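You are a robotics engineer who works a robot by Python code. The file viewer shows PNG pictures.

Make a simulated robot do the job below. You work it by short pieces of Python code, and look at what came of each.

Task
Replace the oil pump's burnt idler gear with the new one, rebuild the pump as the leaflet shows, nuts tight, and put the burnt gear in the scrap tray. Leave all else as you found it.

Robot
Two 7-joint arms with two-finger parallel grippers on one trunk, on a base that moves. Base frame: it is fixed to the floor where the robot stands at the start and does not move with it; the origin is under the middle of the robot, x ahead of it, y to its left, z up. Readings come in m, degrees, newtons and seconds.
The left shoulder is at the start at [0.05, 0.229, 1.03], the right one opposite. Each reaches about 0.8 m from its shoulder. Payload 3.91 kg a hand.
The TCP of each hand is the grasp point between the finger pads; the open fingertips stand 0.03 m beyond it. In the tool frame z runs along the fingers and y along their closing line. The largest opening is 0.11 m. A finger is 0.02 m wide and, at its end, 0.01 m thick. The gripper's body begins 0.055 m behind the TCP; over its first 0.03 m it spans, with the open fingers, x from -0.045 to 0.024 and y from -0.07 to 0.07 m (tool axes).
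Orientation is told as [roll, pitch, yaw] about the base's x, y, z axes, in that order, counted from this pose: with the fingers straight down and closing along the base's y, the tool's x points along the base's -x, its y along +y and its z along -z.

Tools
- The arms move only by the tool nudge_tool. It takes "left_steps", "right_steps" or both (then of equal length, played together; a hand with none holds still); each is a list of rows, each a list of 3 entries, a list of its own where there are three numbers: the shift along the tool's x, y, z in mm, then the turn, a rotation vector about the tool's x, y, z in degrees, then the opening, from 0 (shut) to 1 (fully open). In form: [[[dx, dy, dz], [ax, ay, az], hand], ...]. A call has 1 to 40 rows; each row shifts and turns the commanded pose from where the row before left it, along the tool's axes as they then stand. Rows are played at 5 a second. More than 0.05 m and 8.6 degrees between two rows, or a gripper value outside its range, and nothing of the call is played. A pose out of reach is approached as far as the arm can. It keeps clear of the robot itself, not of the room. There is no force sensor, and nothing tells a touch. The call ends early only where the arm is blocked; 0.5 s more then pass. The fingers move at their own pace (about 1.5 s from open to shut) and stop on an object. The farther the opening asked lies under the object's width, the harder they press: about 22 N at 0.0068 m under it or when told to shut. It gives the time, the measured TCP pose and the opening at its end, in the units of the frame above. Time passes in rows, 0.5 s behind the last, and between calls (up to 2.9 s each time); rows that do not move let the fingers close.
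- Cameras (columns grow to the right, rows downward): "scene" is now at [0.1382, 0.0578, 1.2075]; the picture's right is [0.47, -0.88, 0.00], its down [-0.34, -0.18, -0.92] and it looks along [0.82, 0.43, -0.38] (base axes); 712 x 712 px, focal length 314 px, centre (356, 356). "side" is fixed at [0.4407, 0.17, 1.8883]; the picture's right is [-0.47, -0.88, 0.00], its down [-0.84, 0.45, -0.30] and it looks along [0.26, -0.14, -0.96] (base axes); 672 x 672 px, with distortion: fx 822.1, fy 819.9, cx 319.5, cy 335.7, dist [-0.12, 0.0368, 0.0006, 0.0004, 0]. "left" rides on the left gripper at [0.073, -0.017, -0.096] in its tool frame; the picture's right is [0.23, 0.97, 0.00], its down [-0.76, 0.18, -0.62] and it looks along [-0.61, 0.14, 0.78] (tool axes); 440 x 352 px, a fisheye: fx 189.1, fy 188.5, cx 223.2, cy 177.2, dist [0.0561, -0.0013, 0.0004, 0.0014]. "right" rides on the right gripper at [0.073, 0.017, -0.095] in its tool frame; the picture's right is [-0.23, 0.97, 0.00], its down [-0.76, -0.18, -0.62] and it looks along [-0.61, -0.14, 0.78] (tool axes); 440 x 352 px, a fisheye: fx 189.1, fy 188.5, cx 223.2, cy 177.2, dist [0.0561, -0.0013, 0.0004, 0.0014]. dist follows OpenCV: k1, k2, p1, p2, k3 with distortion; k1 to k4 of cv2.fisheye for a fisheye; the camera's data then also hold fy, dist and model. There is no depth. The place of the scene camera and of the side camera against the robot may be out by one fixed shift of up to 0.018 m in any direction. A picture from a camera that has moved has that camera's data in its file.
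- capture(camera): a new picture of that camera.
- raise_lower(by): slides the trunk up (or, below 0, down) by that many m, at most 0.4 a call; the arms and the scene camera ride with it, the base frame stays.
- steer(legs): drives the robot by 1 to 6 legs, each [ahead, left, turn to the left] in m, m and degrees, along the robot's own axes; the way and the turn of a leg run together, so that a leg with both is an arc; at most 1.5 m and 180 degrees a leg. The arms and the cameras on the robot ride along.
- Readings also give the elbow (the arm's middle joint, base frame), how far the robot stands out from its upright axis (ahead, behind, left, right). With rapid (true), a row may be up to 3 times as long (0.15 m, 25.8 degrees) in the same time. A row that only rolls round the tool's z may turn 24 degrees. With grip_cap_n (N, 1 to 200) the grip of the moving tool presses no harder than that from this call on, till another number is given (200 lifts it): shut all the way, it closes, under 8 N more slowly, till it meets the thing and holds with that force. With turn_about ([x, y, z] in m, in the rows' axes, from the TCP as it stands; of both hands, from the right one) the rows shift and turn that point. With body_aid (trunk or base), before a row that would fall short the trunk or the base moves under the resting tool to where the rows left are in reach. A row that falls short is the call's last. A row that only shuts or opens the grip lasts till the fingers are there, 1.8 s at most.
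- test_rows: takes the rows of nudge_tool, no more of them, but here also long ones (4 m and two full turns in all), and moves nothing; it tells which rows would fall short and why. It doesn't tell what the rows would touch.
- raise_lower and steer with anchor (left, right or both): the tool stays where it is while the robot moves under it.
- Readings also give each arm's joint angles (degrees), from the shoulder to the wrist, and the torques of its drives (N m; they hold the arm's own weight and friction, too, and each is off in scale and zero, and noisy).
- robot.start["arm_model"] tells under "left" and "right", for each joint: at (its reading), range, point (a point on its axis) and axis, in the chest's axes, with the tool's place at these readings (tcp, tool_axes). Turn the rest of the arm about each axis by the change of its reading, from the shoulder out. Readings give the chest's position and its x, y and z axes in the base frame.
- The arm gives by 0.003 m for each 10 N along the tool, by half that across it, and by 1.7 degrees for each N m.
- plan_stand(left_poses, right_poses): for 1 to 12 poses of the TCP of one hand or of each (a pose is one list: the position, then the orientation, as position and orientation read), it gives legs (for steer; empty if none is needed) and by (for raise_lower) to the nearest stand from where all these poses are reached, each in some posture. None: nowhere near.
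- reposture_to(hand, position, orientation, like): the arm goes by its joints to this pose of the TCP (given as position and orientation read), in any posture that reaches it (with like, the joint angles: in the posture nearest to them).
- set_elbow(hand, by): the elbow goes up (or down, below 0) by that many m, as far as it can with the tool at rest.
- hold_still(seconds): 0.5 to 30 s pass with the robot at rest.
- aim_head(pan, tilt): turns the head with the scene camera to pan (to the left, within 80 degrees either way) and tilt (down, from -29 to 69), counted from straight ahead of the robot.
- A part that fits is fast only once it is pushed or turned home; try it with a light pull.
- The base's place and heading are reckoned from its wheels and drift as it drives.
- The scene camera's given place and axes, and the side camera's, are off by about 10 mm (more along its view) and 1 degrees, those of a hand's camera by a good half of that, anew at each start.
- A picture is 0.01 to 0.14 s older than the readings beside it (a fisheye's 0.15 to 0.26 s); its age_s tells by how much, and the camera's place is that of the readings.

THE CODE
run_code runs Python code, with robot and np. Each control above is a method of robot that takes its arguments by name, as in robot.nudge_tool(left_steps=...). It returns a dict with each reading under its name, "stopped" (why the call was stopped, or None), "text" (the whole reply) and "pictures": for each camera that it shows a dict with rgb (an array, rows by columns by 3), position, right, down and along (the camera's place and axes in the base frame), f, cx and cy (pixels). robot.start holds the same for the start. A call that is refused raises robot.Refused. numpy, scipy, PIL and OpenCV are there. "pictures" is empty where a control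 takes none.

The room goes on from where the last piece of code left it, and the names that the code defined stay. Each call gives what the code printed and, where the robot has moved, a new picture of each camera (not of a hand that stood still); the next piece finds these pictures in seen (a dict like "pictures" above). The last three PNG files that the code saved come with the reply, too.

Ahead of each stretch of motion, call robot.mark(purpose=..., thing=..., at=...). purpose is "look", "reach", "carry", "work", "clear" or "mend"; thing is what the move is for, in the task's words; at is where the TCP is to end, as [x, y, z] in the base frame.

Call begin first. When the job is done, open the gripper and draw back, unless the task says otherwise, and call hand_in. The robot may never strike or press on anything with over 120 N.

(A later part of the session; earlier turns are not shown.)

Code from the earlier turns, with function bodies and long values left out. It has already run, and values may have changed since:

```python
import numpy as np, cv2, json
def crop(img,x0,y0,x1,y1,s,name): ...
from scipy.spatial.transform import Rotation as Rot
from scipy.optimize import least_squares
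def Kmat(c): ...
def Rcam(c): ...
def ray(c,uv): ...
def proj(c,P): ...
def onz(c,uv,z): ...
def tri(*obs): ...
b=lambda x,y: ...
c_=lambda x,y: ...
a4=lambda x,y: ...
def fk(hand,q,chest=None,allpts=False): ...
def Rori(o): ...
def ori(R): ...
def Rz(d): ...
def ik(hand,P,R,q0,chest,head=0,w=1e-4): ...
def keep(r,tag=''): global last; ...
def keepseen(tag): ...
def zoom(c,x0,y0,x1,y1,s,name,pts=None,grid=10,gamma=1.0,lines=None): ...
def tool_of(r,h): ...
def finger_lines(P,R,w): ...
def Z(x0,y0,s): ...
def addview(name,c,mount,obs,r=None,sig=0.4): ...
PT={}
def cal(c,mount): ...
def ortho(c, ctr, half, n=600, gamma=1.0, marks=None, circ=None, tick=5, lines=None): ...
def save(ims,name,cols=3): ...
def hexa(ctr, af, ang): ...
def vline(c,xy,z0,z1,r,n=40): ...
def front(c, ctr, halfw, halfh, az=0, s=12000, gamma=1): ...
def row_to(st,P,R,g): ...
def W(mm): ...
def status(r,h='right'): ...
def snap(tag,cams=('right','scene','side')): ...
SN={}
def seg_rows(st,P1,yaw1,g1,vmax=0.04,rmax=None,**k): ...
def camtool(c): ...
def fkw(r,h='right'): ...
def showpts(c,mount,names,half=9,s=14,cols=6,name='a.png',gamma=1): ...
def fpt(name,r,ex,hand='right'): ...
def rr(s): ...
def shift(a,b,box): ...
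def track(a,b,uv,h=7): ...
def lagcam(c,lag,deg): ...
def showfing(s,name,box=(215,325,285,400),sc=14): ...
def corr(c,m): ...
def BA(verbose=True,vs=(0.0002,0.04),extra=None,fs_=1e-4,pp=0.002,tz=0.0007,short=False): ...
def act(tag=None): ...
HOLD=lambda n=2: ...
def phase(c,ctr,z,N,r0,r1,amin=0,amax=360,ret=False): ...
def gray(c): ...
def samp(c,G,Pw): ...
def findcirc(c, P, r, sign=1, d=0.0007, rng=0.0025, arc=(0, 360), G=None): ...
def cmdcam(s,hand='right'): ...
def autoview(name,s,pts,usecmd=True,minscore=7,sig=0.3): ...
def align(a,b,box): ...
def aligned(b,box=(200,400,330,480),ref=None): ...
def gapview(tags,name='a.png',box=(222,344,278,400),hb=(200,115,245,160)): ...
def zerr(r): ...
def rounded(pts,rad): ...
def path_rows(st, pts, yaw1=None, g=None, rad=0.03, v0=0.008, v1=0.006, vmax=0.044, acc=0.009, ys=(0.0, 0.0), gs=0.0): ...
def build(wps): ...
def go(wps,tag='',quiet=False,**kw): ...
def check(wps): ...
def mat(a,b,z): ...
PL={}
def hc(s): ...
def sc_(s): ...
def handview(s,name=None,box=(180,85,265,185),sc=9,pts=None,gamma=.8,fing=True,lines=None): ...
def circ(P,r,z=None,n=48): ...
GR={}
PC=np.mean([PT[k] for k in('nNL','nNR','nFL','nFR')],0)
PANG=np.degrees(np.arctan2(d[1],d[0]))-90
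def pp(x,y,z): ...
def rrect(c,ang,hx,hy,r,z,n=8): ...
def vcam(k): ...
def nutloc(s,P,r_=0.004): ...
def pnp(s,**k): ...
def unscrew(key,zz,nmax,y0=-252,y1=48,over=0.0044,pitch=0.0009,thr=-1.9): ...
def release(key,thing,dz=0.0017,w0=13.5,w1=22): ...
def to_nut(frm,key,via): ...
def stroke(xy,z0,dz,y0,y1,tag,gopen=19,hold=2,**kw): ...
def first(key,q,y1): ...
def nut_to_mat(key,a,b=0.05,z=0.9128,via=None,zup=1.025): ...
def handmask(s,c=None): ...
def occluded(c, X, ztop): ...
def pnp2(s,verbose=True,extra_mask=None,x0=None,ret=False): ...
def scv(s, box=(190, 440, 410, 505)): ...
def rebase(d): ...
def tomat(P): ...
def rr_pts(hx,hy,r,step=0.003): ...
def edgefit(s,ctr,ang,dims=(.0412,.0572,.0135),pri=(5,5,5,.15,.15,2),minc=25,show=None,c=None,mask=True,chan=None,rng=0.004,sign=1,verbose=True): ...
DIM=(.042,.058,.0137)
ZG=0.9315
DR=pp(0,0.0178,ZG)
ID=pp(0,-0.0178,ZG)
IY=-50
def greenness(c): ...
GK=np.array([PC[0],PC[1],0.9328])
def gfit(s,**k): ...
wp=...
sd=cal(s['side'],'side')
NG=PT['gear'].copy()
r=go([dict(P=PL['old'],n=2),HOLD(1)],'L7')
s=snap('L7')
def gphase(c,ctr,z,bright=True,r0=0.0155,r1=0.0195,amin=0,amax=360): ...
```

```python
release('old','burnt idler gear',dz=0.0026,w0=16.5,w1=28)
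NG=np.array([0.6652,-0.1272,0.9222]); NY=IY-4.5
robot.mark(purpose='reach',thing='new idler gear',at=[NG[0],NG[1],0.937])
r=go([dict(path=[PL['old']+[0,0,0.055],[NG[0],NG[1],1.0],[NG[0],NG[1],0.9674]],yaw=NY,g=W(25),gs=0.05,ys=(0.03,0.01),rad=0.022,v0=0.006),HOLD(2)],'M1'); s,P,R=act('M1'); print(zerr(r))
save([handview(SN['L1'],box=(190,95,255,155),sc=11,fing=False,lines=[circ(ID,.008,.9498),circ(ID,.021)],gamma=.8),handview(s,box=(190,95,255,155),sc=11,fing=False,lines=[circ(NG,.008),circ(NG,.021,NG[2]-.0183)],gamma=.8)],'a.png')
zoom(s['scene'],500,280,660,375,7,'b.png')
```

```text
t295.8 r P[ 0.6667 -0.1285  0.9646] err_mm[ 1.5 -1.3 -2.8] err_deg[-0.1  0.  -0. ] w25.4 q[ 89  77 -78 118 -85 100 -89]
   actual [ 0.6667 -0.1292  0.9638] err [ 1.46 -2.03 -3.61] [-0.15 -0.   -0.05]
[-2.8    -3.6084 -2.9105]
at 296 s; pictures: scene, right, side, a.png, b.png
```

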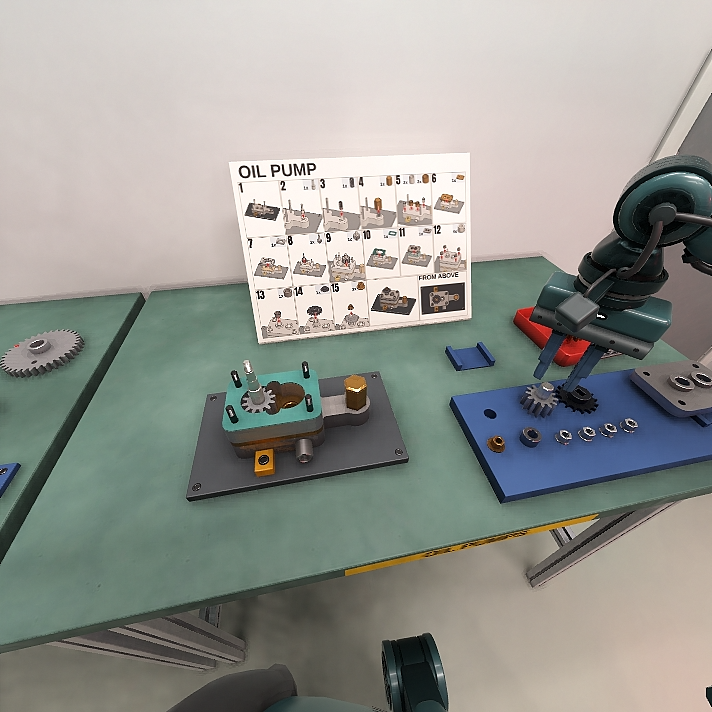

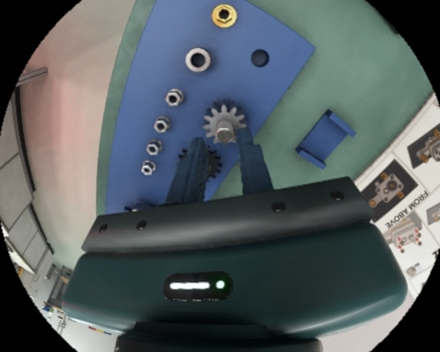

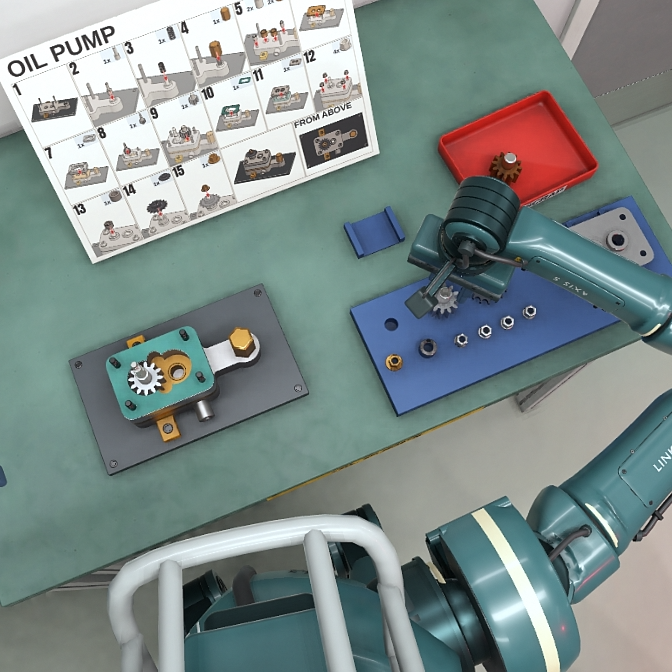

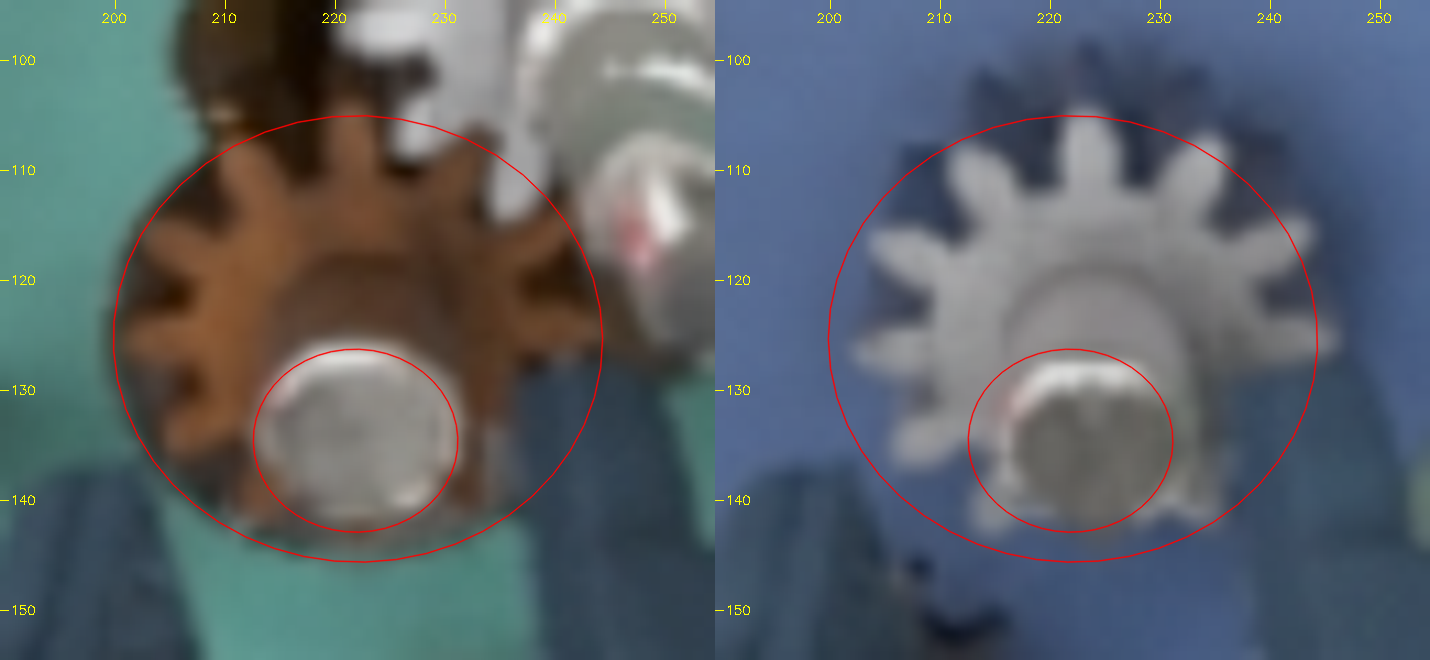

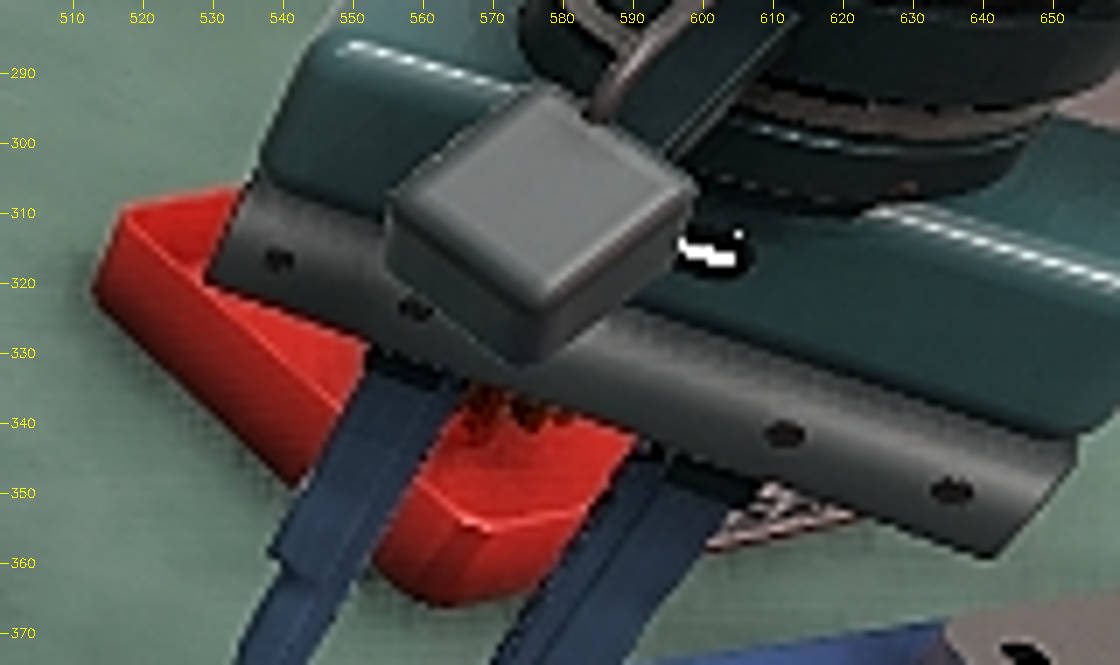

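```python
rebase([0,0,-2.2])
GR['new']=np.array([NG[0]+0.0011,NG[1]+0.0017,0.9372])
r=go([dict(P=GR['new'],n=4),HOLD(1)],'M2'); s,P,R=act('M2'); print(zerr(r),r['right_joint torques'])
NG2=GR['new']-[0,0,0.0147]
save([handview(SN['L2'],box=(190,105,255,170),sc=11,fing=False,lines=[circ(ID,.008,.9498),circ(ID,.021)],gamma=.8),handview(s,box=(190,105,255,170),sc=11,fing=False,lines=[circ(NG2,.008),circ(NG2,.021,NG2[2]-.0183)],gamma=.8)],'a.png')
zoom(s['scene'],505,355,590,425,12,'b.png',gamma=.8)
```

```text
t296.9 r P[ 0.667  -0.1257  0.9371] err_mm[ 0.7 -0.2 -0.1] err_deg[-0.1  0.  -0. ] w25.4 q[ 86  77 -80 118 -88  96 -89]
   actual [ 0.6686 -0.1254  0.9361] err [ 2.33  0.08 -1.14] [-0.16 -0.12  0.  ]
[-0.1    -1.1355 -0.2639] [5.83, 1.48, 5.62, 0.43, 0.04, -0.05, 0.07]
at 297 s; pictures: scene, right, side, a.png, b.png
```

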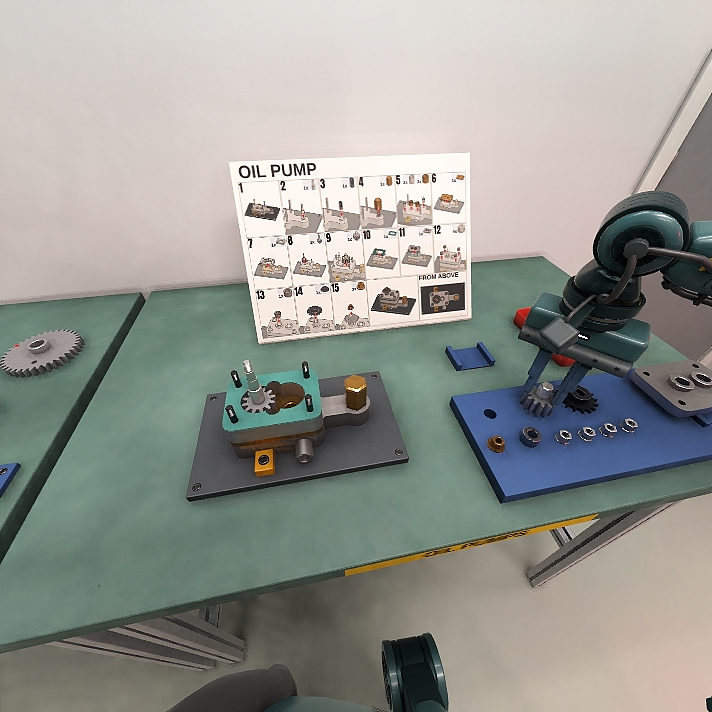

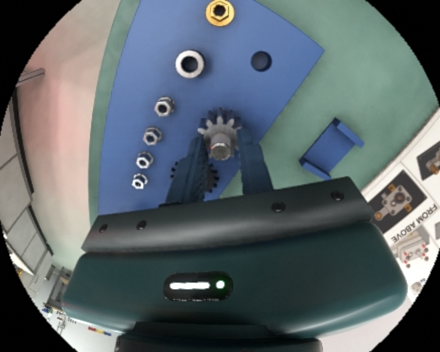

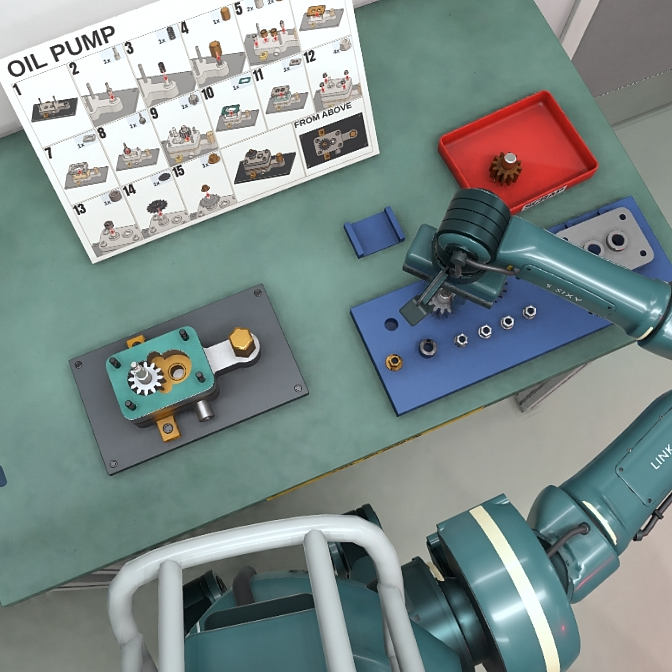

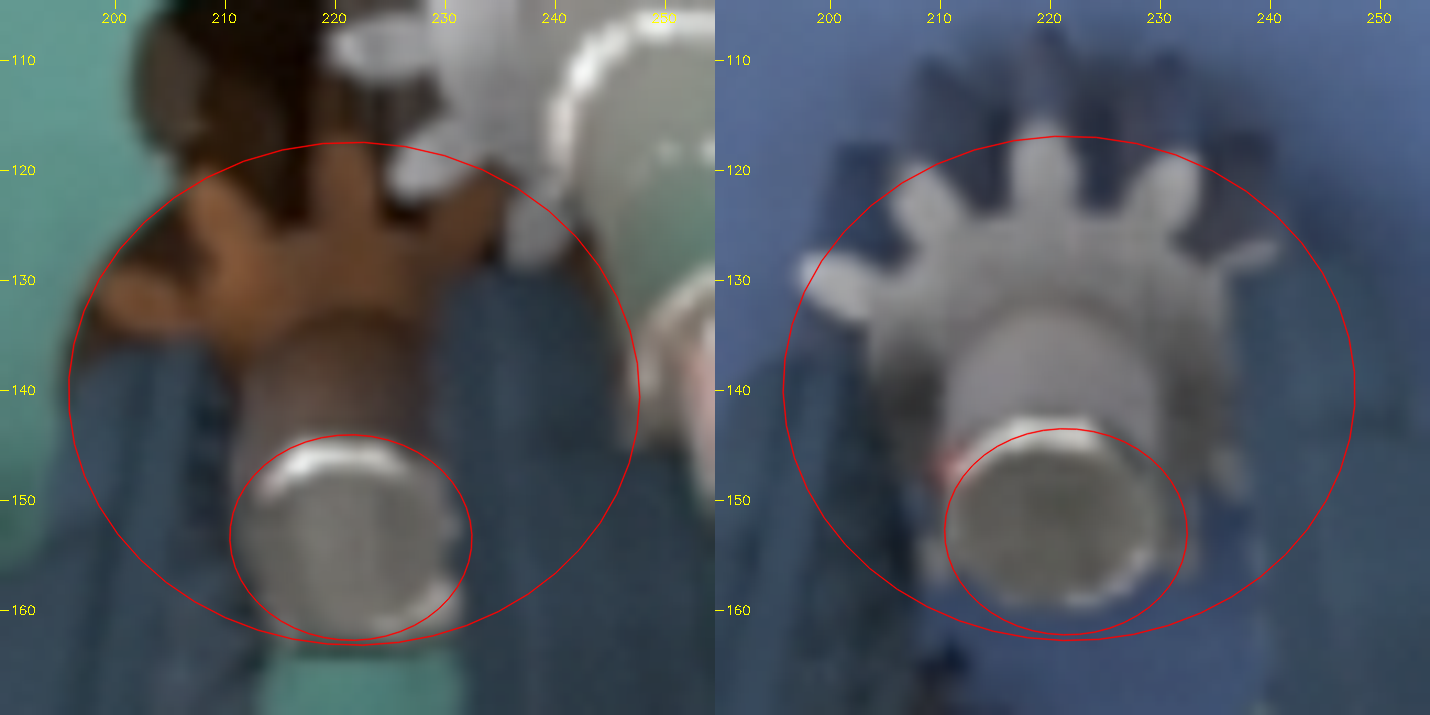

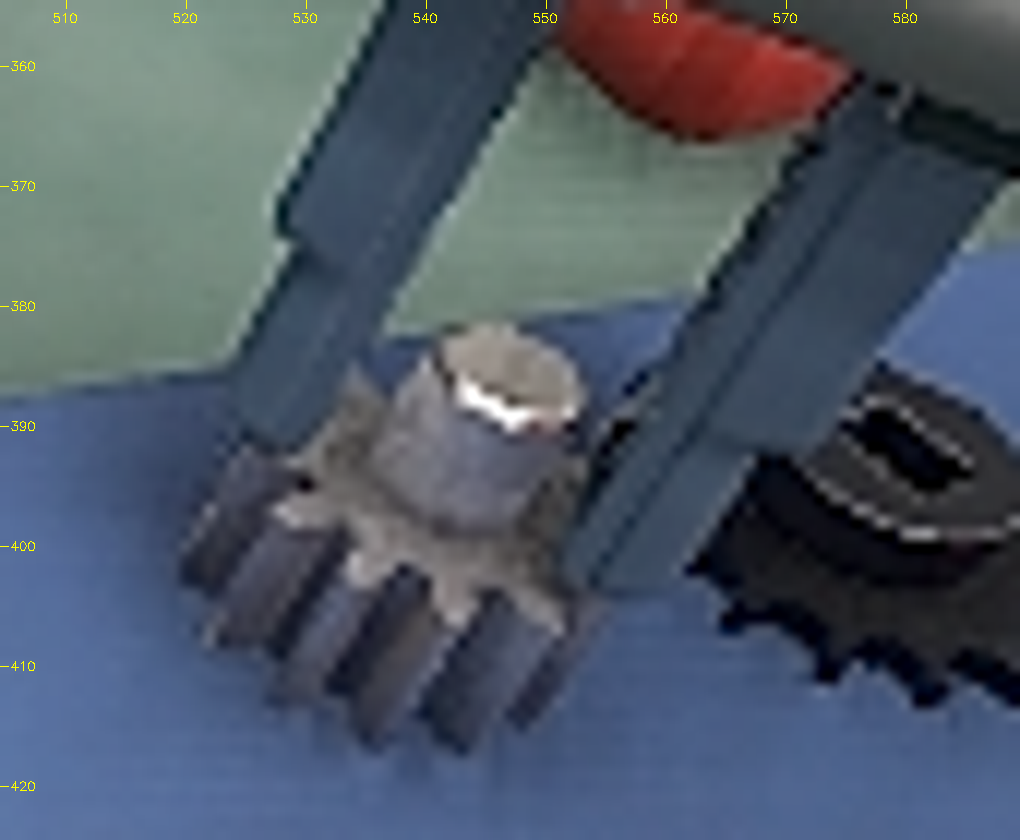

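```python
GR['new']=GR['new']+[-0.0007,-0.0001,-0.0011]
r=go([dict(P=GR['new'],g=W(20),n=1),dict(g=0,n=1),HOLD(1)],'M3'); s=snap('M3'); print(zerr(r),r['right_joint torques'])
assert 0.014<r['right_gripper_width']<0.017
robot.mark(purpose='carry',thing='new idler gear',at=list(GR['idl']))
r=go([dict(P=GR['new']+[0,0,0.02],n=4),dict(path=[GR['new']+[0,0,0.075],[0.72,0.07,1.05],[*GR['idl'][:2],1.052],[*GR['idl'][:2],1.018]],yaw=IY,ys=(0.03,0.04),v1=0.004,rad=0.02),HOLD(2)],'M4'); s,P,R=act('M4'); print(zerr(r),r['right_joint torques'])
x=gfit(s)
save([handview(SN[t],box=(190,85,260,170),sc=7.3,fing=False,gamma=.7) for t in('L5','M3','M4')],'a.png')
zoom(scv(s),235,335,325,425,10,'b.png',gamma=.8)
```

```text
t297.8 r P[ 0.6669 -0.1254  0.9367] err_mm[1.3 0.2 0.6] err_deg[ 0.3 -0.  -0. ] w15.2 q[ 86  78 -80 119 -88  95 -89]
[ 0.6    -0.2386 -0.3009] [5.96, 1.0, 5.42, 0.26, 0.07, -0.08, 0.02]
t302.1 r P[0.7421 0.2091 1.0165] err_mm[ 2.3 -1.2 -1.5] err_deg[ 0.   0.  -0.3] w15.2 q[101  16 -84  93 -78  98 -55]
   actual [0.7409 0.209  1.0172] err [ 1.15 -1.3  -0.79] [ 0.05  0.05 -0.34]
[-1.5    -0.786  -0.2841] [10.41, 0.4, 6.65, -1.18, 0.06, 0.09, -0.06]
   edgefit n 86 object-expected [-1.75  0.33 -0.75  0.03 -1.6   0.04] med res 0.11
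at 302 s; pictures: scene, right, side, a.png, b.png
```

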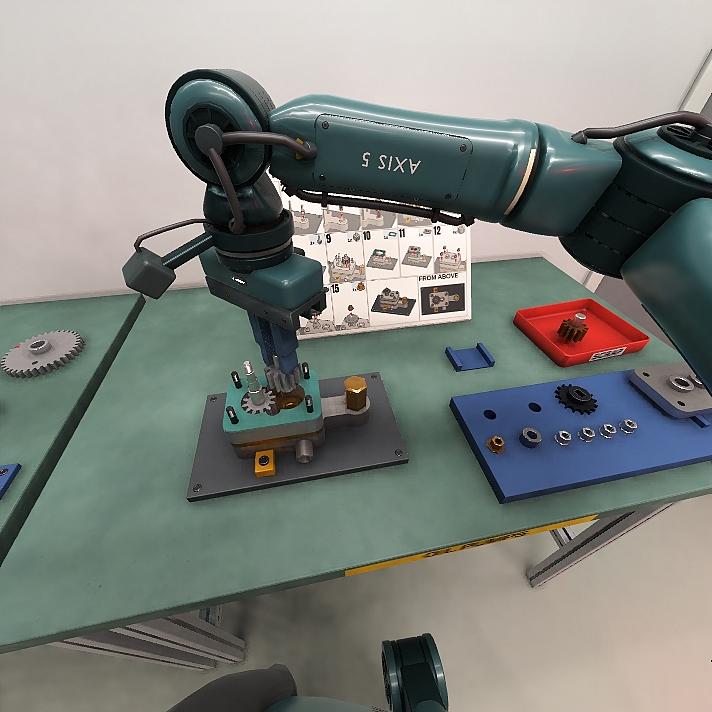

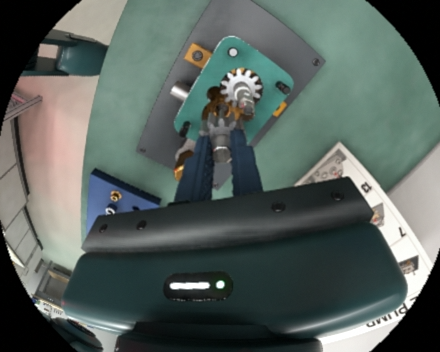

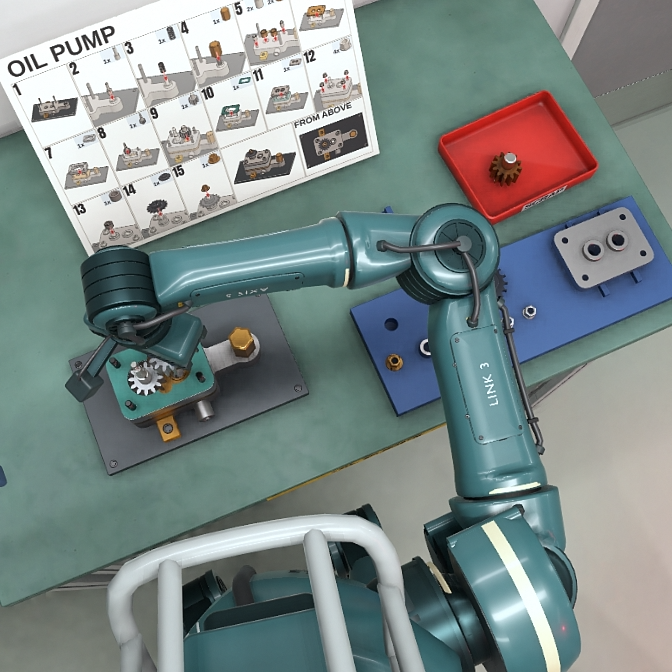

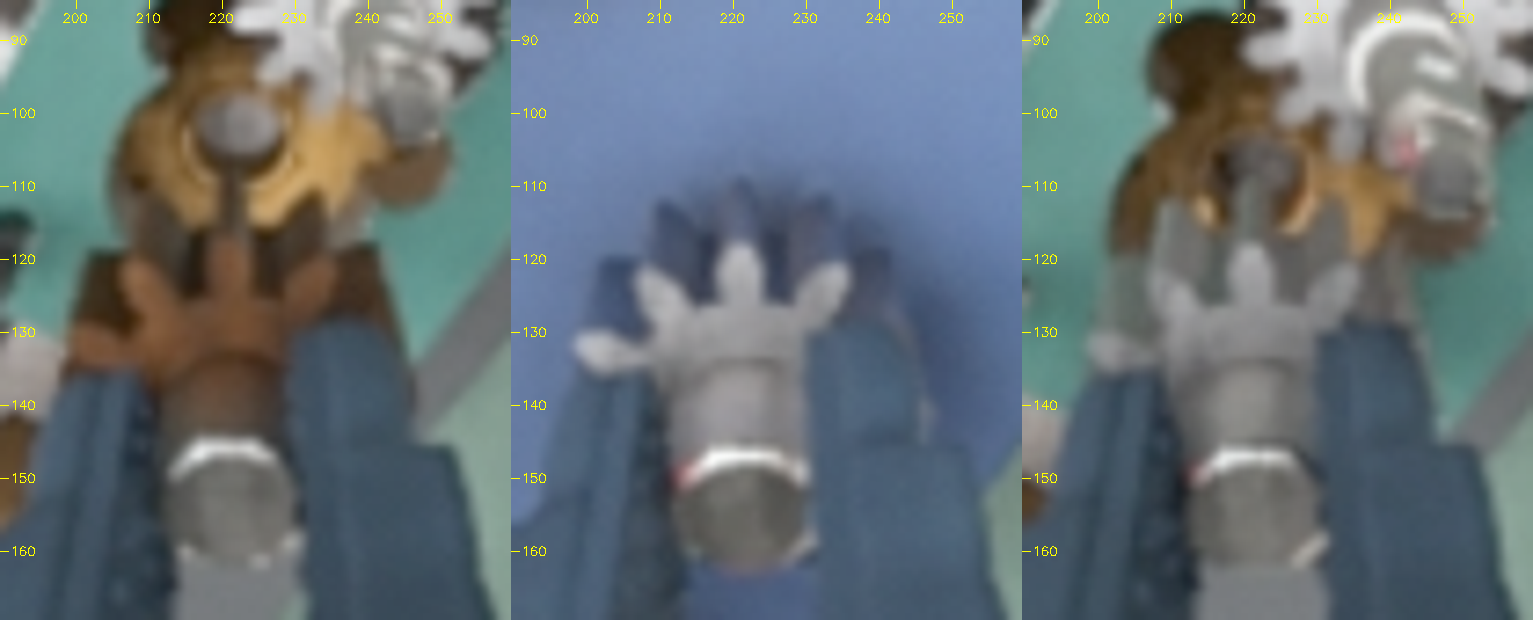

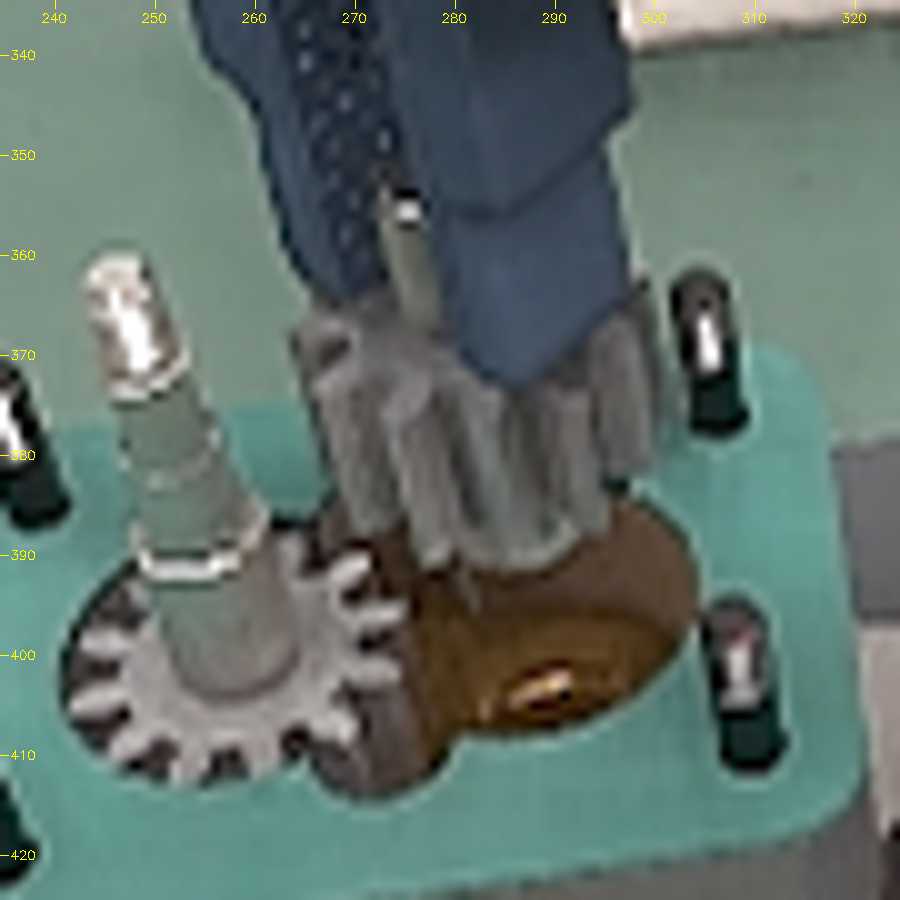

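```python
for t in('K5','K6','K7','L2','L3','L4','L5','L6','L7','M1','M2','M3','M4'):
    c=scv(SN[t]); print(t,'scene',end=''); edgefit(SN[t],GK,PANG,DIM,chan=greenness(c),minc=8,c=c,mask=False,pri=(5,5,.01,.01,.01,2))
for t in('K5','K6','L6','L7','M2','M3'):
    c=cal(SN[t]['side'],'side'); print(t,'side',end=''); edgefit(SN[t],GK,PANG,DIM,chan=greenness(c),minc=8,c=c,mask=False,pri=(5,5,.01,.01,.01,2))
save([zoom(scv(SN[t]),215,360,330,445,6.5,None,gamma=.8) for t in('K6','M3')]+[zoom(SN[t]['side'],100,320,227,414,747/127+1e-6,None,gamma=.8)[:552] for t in('K6','M3')],'a.png',2)
x=gfit(SN['M4'],show=((160,20,310,160),8,'b.png'))
```

```text
K5 scene   edgefit n 112 object-expected [ 0.04 -0.04 -0.   -0.    0.   -0.35] med res 0.19
K6 scene   edgefit n 113 object-expected [ 0.07 -0.05 -0.   -0.    0.   -0.38] med res 0.22
K7 scene   edgefit n 112 object-expected [ 0.06 -0.08 -0.   -0.    0.   -0.33] med res 0.25
L2 scene   edgefit n 87 object-expected [-0.2   0.58 -0.   -0.    0.   -0.19] med res 0.19
L3 scene   edgefit n 92 object-expected [-0.19  0.47 -0.   -0.    0.   -0.28] med res 0.24
L4 scene   edgefit n 91 object-expected [-0.2   0.59 -0.   -0.    0.   -0.09] med res 0.25
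L5 scene   edgefit n 102 object-expected [-0.25  0.63 -0.   -0.    0.   -0.09] med res 0.23
L6 scene   edgefit n 99 object-expected [-0.47  0.83 -0.   -0.    0.   -0.08] med res 0.22
L7 scene   edgefit n 97 object-expected [-0.47  0.94 -0.    0.    0.   -0.09] med res 0.24
M1 scene   edgefit n 113 object-expected [ 0.58 -0.23 -0.   -0.    0.   -0.12] med res 0.18
M2 scene   edgefit n 113 object-expected [ 0.58 -0.22 -0.   -0.    0.   -0.29] med res 0.18
M3 scene   edgefit n 112 object-expected [ 0.55 -0.23 -0.   -0.    0.   -0.12] med res 0.18
M4 scene   edgefit n 94 object-expected [ 0.39 -0.04 -0.   -0.    0.   -0.19] med res 0.23
K5 side   edgefit n 125 object-expected [ 0.35 -0.1  -0.   -0.    0.   -0.1 ] med res 0.15
K6 side   edgefit n 125 object-expected [ 0.37 -0.1  -0.   -0.    0.   -0.13] med res 0.15
L6 side   edgefit n 124 object-expected [ 0.64 -0.14 -0.   -0.    0.    0.08] med res 0.18
L7 side   edgefit n 123 object-expected [ 0.62 -0.14 -0.   -0.    0.    0.11] med res 0.18
M2 side   edgefit n 123 object-expected [ 0.62 -0.11 -0.   -0.    0.    0.09] med res 0.18
M3 side   edgefit n 123 object-expected [ 0.63 -0.13 -0.   -0.    0.    0.12] med res 0.18
   edgefit n 86 object-expected [-1.75  0.33 -0.75  0.03 -1.6   0.04] med res 0.11
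at 302 s; pictures: a.png, b.png
```

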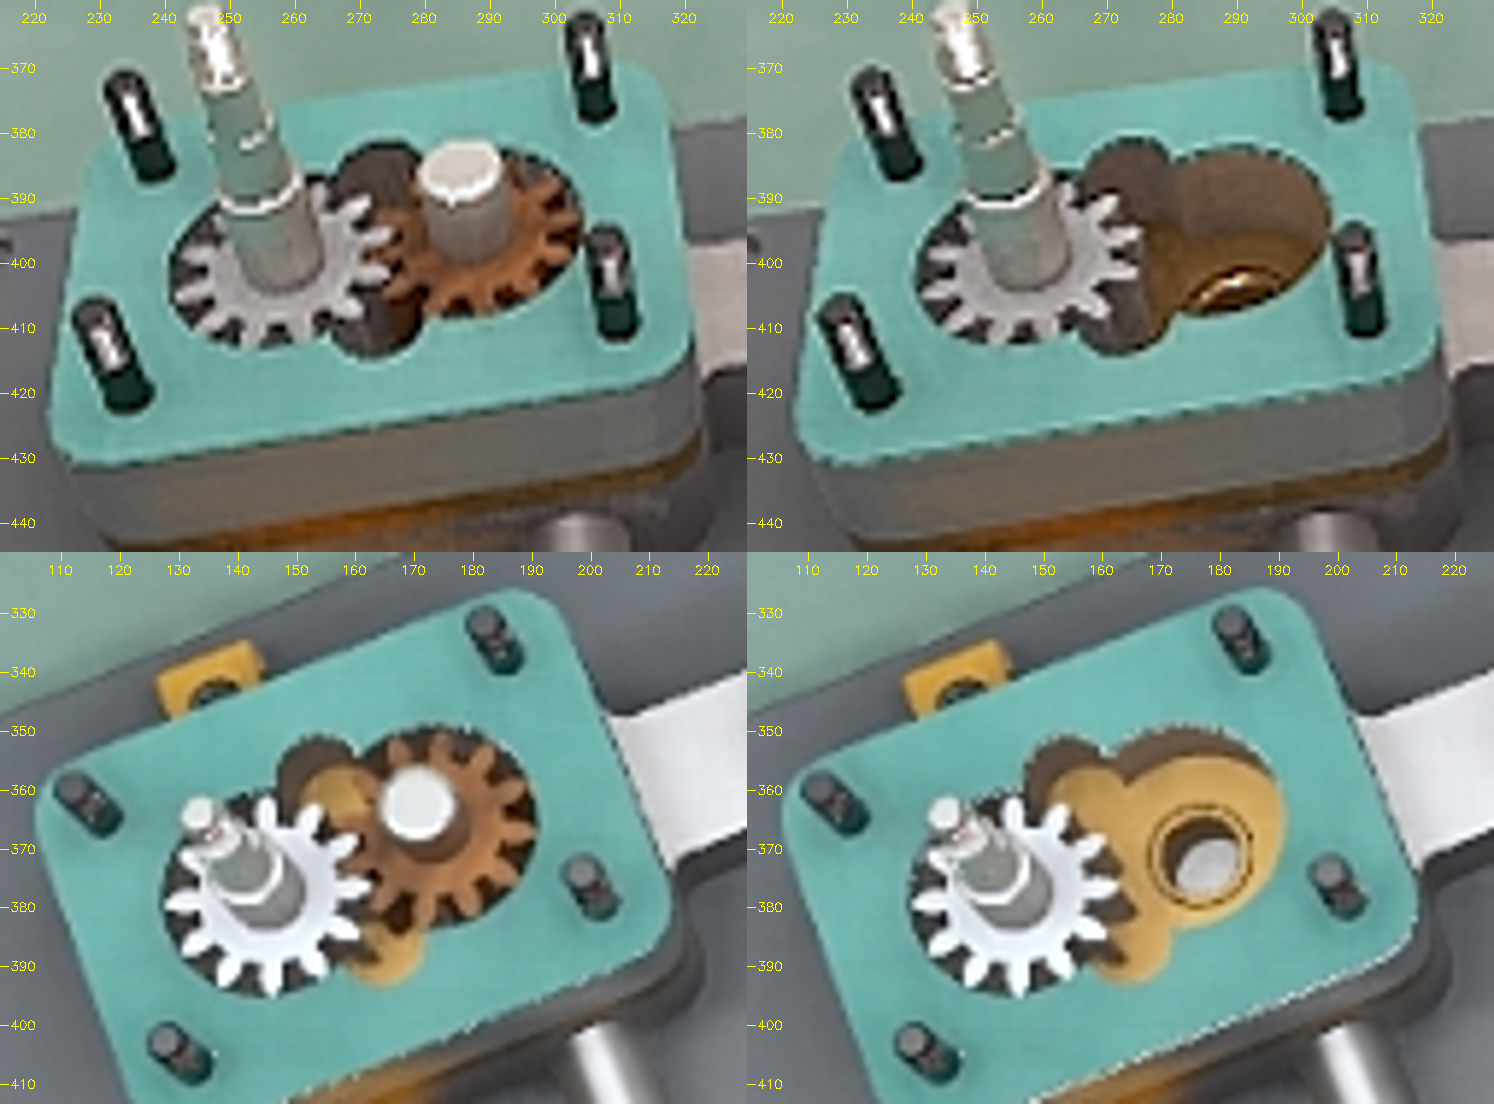

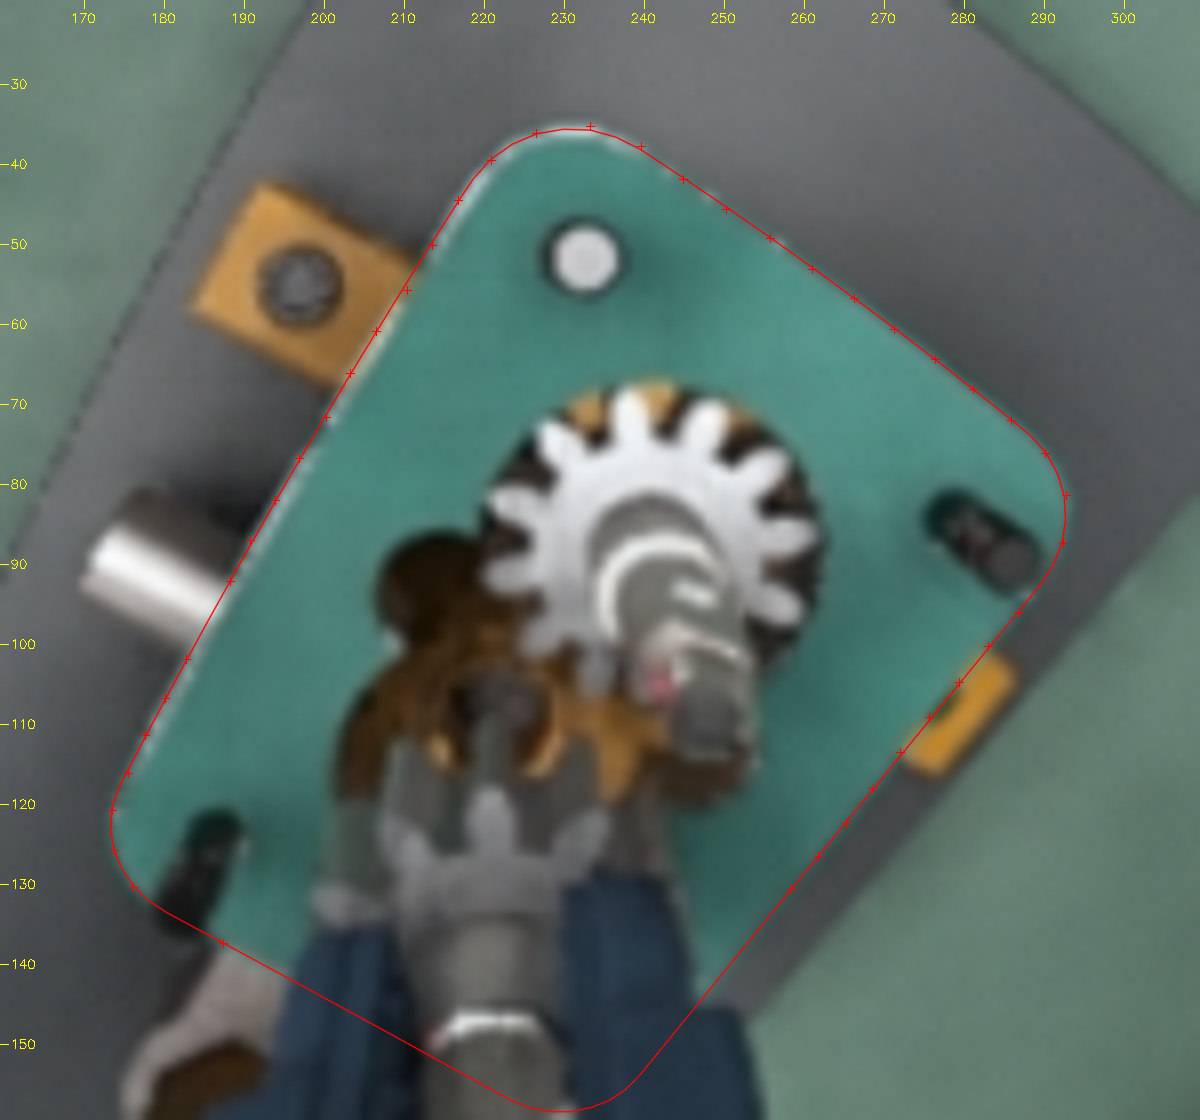

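```python
rebase([1.0,-0.3,0.5])
T=GR['idl']+[-0.0002,0.0002,0]
r=go([dict(P=T+[0,0,0.029],n=4),HOLD(2)],'M5'); s,P,R=act('M5'); print(zerr(r),r['right_joint torques'])
def relpose(sa,sb,regions,verbose=True,free=(0,1,2,5)):
    # where the hand of sb truly is, against its command, taking that of sa as exact; regions: list of (points, ) on static planes
    ca=hc(sa); cb=hc(sb); Ga=cv2.GaussianBlur(gray(ca),(0,0),0.8); Gb=cv2.GaussianBlur(gray(cb),(0,0),0.8); Ma=handmask(sa); Mb=handmask(sb); R_=[]
    for X in regions:
        ok=np.ones(len(X),bool)
        for c,M in((ca,Ma),(cb,Mb)):
            u=proj(c,X); ok&=(u[:,0]>3)&(u[:,0]<436)&(u[:,1]>3)&(u[:,1]<348); ok&=~M[np.clip(u[:,1],0,351).astype(int),np.clip(u[:,0],0,439).astype(int)]
        if ok.mean()>0.6: a=samp(ca,Ga,X[ok]); R_.append((X[ok],(a-a.mean())/(a.std()+3)))
    tip=sb['cmd']['right']['P']-[0,0,.03]
    def f(y):
        x=np.zeros(6); x[list(free)]=y; Q=Rot.from_rotvec(np.radians(x[3:])).as_matrix(); d=dict(cb)
        d['position']=tip+Q@(cb['position']-tip)+x[:3]/1000; d['right'],d['down'],d['along']=Rcam(cb)@Q.T; o=[]
        for X,a in R_: b=samp(d,Gb,X); o.append((b-b.mean())/(b.std()+3)-a)
        return np.concatenate(o)
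    o=least_squares(f,np.zeros(len(free))+1e-3,loss='soft_l1',f_scale=0.3,diff_step=None,x_scale=1,jac=lambda y:np.stack([(f(y+e)-f(y-e))/0.2 for e in np.eye(len(free))*0.1],1))
    if verbose: print('   relpose',len(R_),np.round(o.x,2),'rms %.2f'%np.sqrt(np.mean(o.fun**2)))
    return o.x
def patch(P,h,st=0.0007):
    t=np.arange(-h,h+1e-9,st); X,Y=np.meshgrid(t,t); return np.stack([P[0]+X.ravel(),P[1]+Y.ravel(),np.full(X.size,P[2])],1)
FIX=[patch(PT[k],0.009) for k in('sNL','sNR','sFL','sFR')]+[patch(PT[k],0.013) for k in('clamp','clampF')]+[patch(PT[k],0.012,0.001) for k in('pNL','pNR','pFL','pFR')]
OPEN=FIX+[patch(PT[k],0.006) for k in('nNL','nNR','nFL','nFR')]+[patch(DR+Rz(a)@[0.017,0,0],0.008) for a in(45,90,135,180)]
for a,b in(('L2','L3'),('L2','L4'),('L4','L5'),('L4','M4'),('L4','M5'),('L3','M5')): print(a,b,end=''); relpose(SN[a],SN[b],OPEN)
save([handview(SN[t],box=(190,90,260,170),sc=10,fing=False,gamma=.7) for t in('L4','M5')],'a.png')
save([zoom(scv(SN[t]),250,355,320,420,10,None,gamma=.8) for t in('L4','M5')],'b.png')
```

```text
t303.4 r P[0.7398 0.2094 0.9937] err_mm[ 0.2 -1.1  0.2] err_deg[ 0.   0.  -0.3] w15.2 q[100  16 -87  95 -80  95 -54]
   actual [0.7398 0.21   0.9933] err [ 0.19 -0.52 -0.19] [-0.02  0.02 -0.18]
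[ 0.2    -0.1892 -0.3912] [10.65, 1.35, 6.57, -0.59, 0.08, 0.09, 0.0]
L2 L3   relpose 13 [-0.06 -0.25 -0.44  0.06] rms 0.23
L2 L4   relpose 13 [ 0.6  -0.29 -3.53  0.06] rms 0.37
L4 L5   relpose 13 [-0.37  0.43  4.61  0.08] rms 0.42
L4 M4   relpose 13 [ 0.58  0.08  4.66 -0.1 ] rms 0.30
L4 M5   relpose 13 [-1.54  0.49  4.39 -0.18] rms 0.16
L3 M5   relpose 13 [-0.86  0.41  1.1  -0.2 ] rms 0.32
at 303 s; pictures: scene, right, side, a.png, b.png
```

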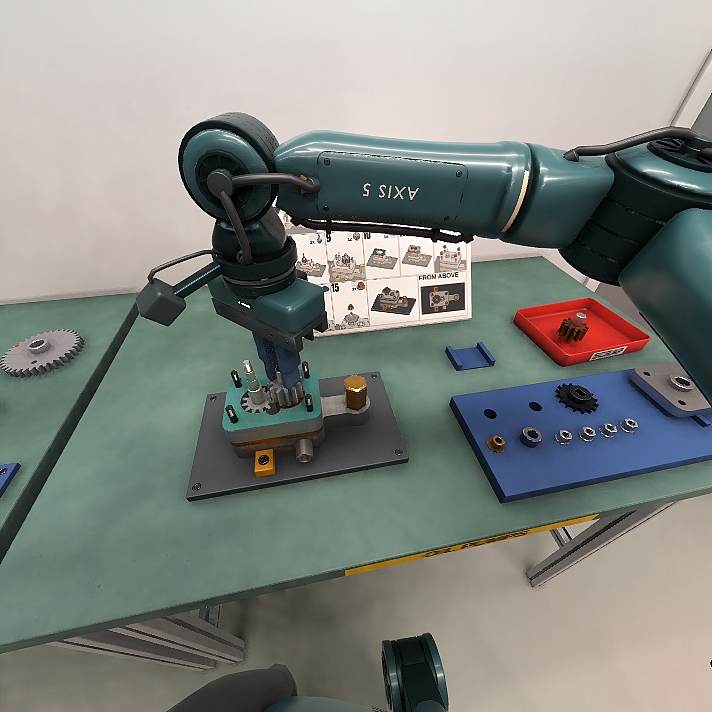

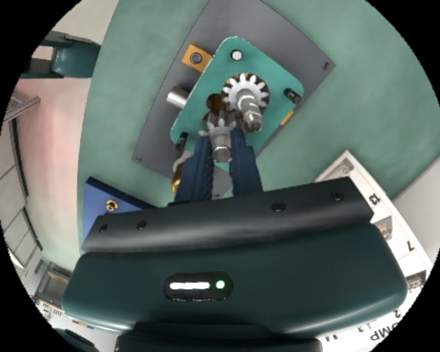

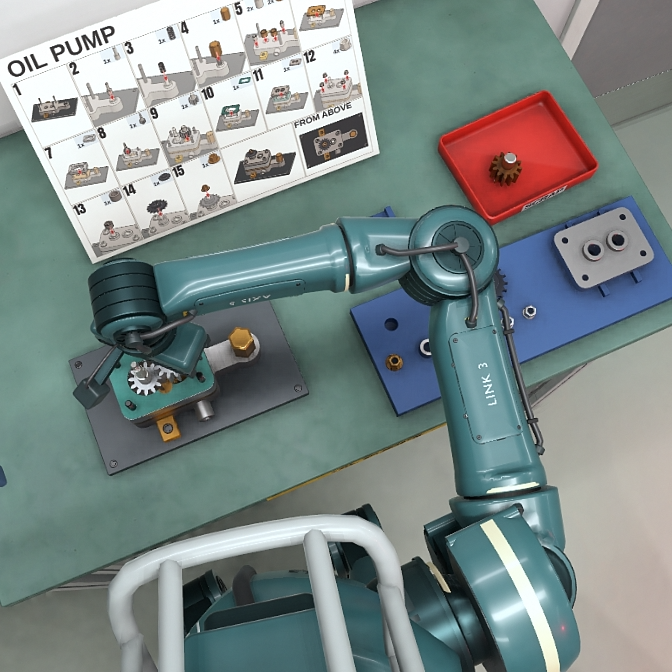

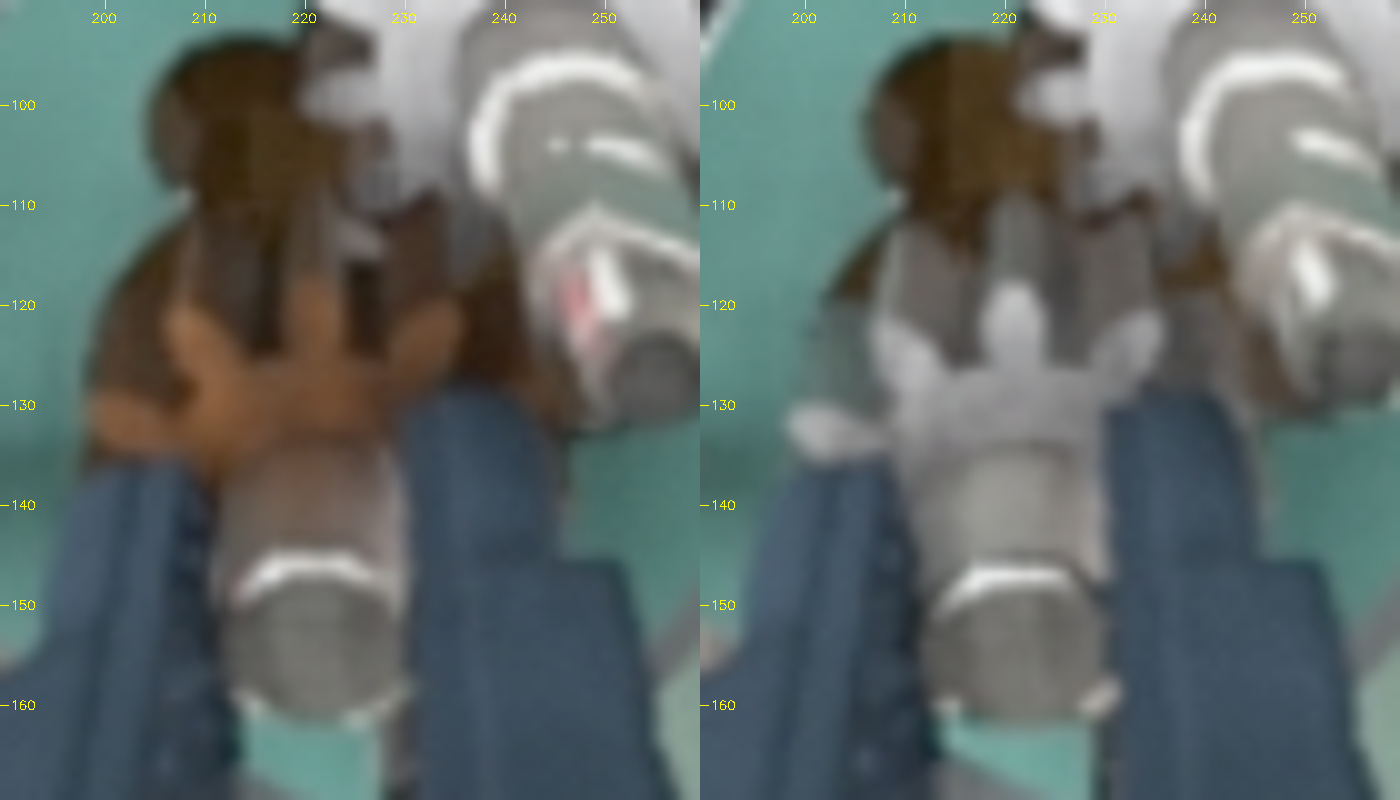

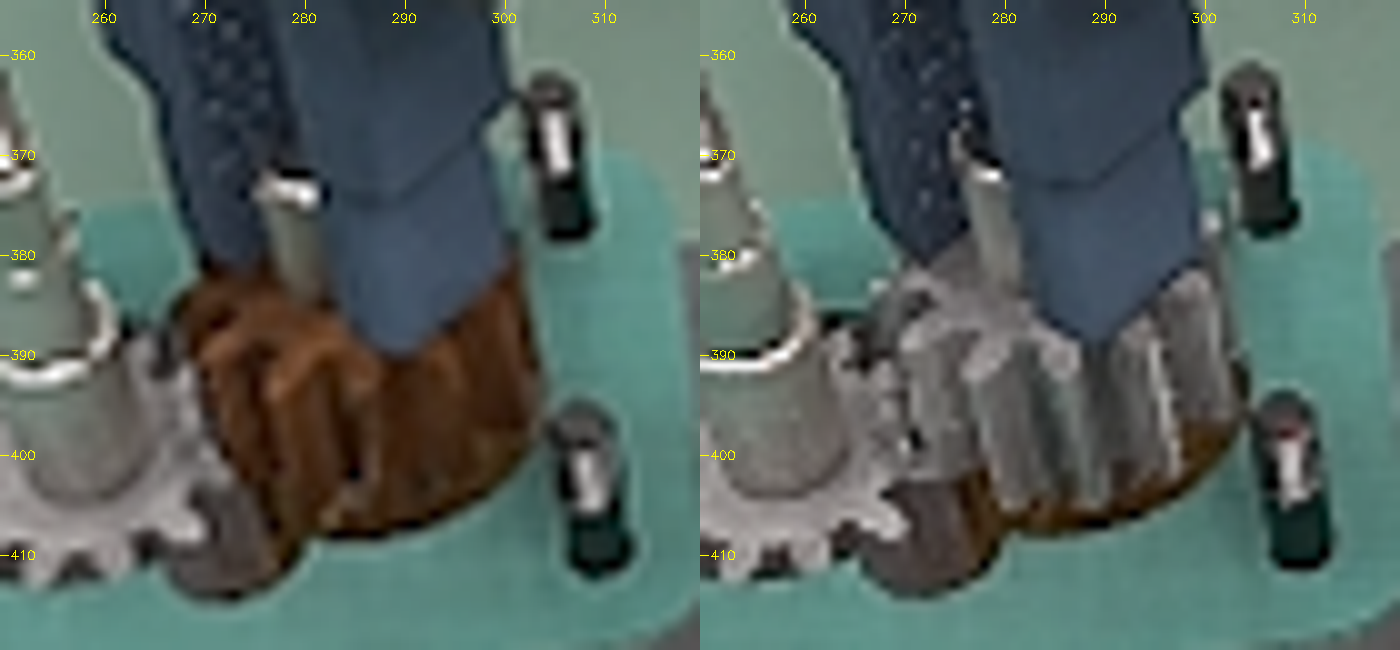

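```python
s=snap('M6')
from PIL import Image
ims=[]
for k in ['L2','L3','L4','M6']:
    print(k,SN[k]['cmd']['P'] if 'P' in SN[k]['cmd'] else SN[k]['cmd'])
    ims.append(handview(SN[k],None,box=(150,70,300,220),sc=4,fing=False))
save(ims,'a.png',2)
Image.fromarray(s['scene']['rgb']).save('b.png')
Image.fromarray(s['side']['rgb']).save('c.png')
```

```text
L2 {'left': {'P': array([0.6787, 0.462 , 1.1211]), 'R': array([[-0.9968,  0.0802,  0.    ],
       [ 0.0802,  0.9968,  0.    ],
       [ 0.    ,  0.    , -1.    ]]), 'g': 1.0}, 'right': {'P': array([0.7398, 0.2103, 0.9645]), 'R': array([[-0.6428,  0.766 ,  0.    ],
       [ 0.766 ,  0.6428,  0.    ],
       [ 0.    ,  0.    , -1.    ]]), 'g': 0, 'yaw': -50}}
L3 {'left': {'P': array([0.6787, 0.462 , 1.1211]), 'R': array([[-0.9968,  0.0802,  0.    ],
       [ 0.0802,  0.9968,  0.    ],
       [ 0.    ,  0.    , -1.    ]]), 'g': 1.0}, 'right': {'P': array([0.7398, 0.2103, 0.9725]), 'R': array([[-0.6428,  0.766 ,  0.    ],
       [ 0.766 ,  0.6428,  0.    ],
       [ 0.    ,  0.    , -1.    ]]), 'g': 0, 'yaw': -50}}
L4 {'left': {'P': array([0.6787, 0.462 , 1.1211]), 'R': array([[-0.9968,  0.0802,  0.    ],
       [ 0.0802,  0.9968,  0.    ],
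       [ 0.    ,  0.    , -1.    ]]), 'g': 1.0}, 'right': {'P': array([0.7398, 0.2103, 0.9925]), 'R': array([[-0.6428,  0.766 ,  0.    ],
       [ 0.766 ,  0.6428,  0.    ],
       [ 0.    ,  0.    , -1.    ]]), 'g': 0, 'yaw': -50}}
M6 {'left': {'P': array([0.6787, 0.462 , 1.1211]), 'R': array([[-0.9968,  0.0802,  0.    ],
       [ 0.0802,  0.9968,  0.    ],
       [ 0.    ,  0.    , -1.    ]]), 'g': 1.0}, 'right': {'P': array([0.7396, 0.2105, 0.9935]), 'R': array([[-0.6428,  0.766 ,  0.    ],
       [ 0.766 ,  0.6428,  0.    ],
       [ 0.    ,  0.    , -1.    ]]), 'g': 0, 'yaw': -50}}
at 303 s; pictures: a.png, b.png, c.png
```

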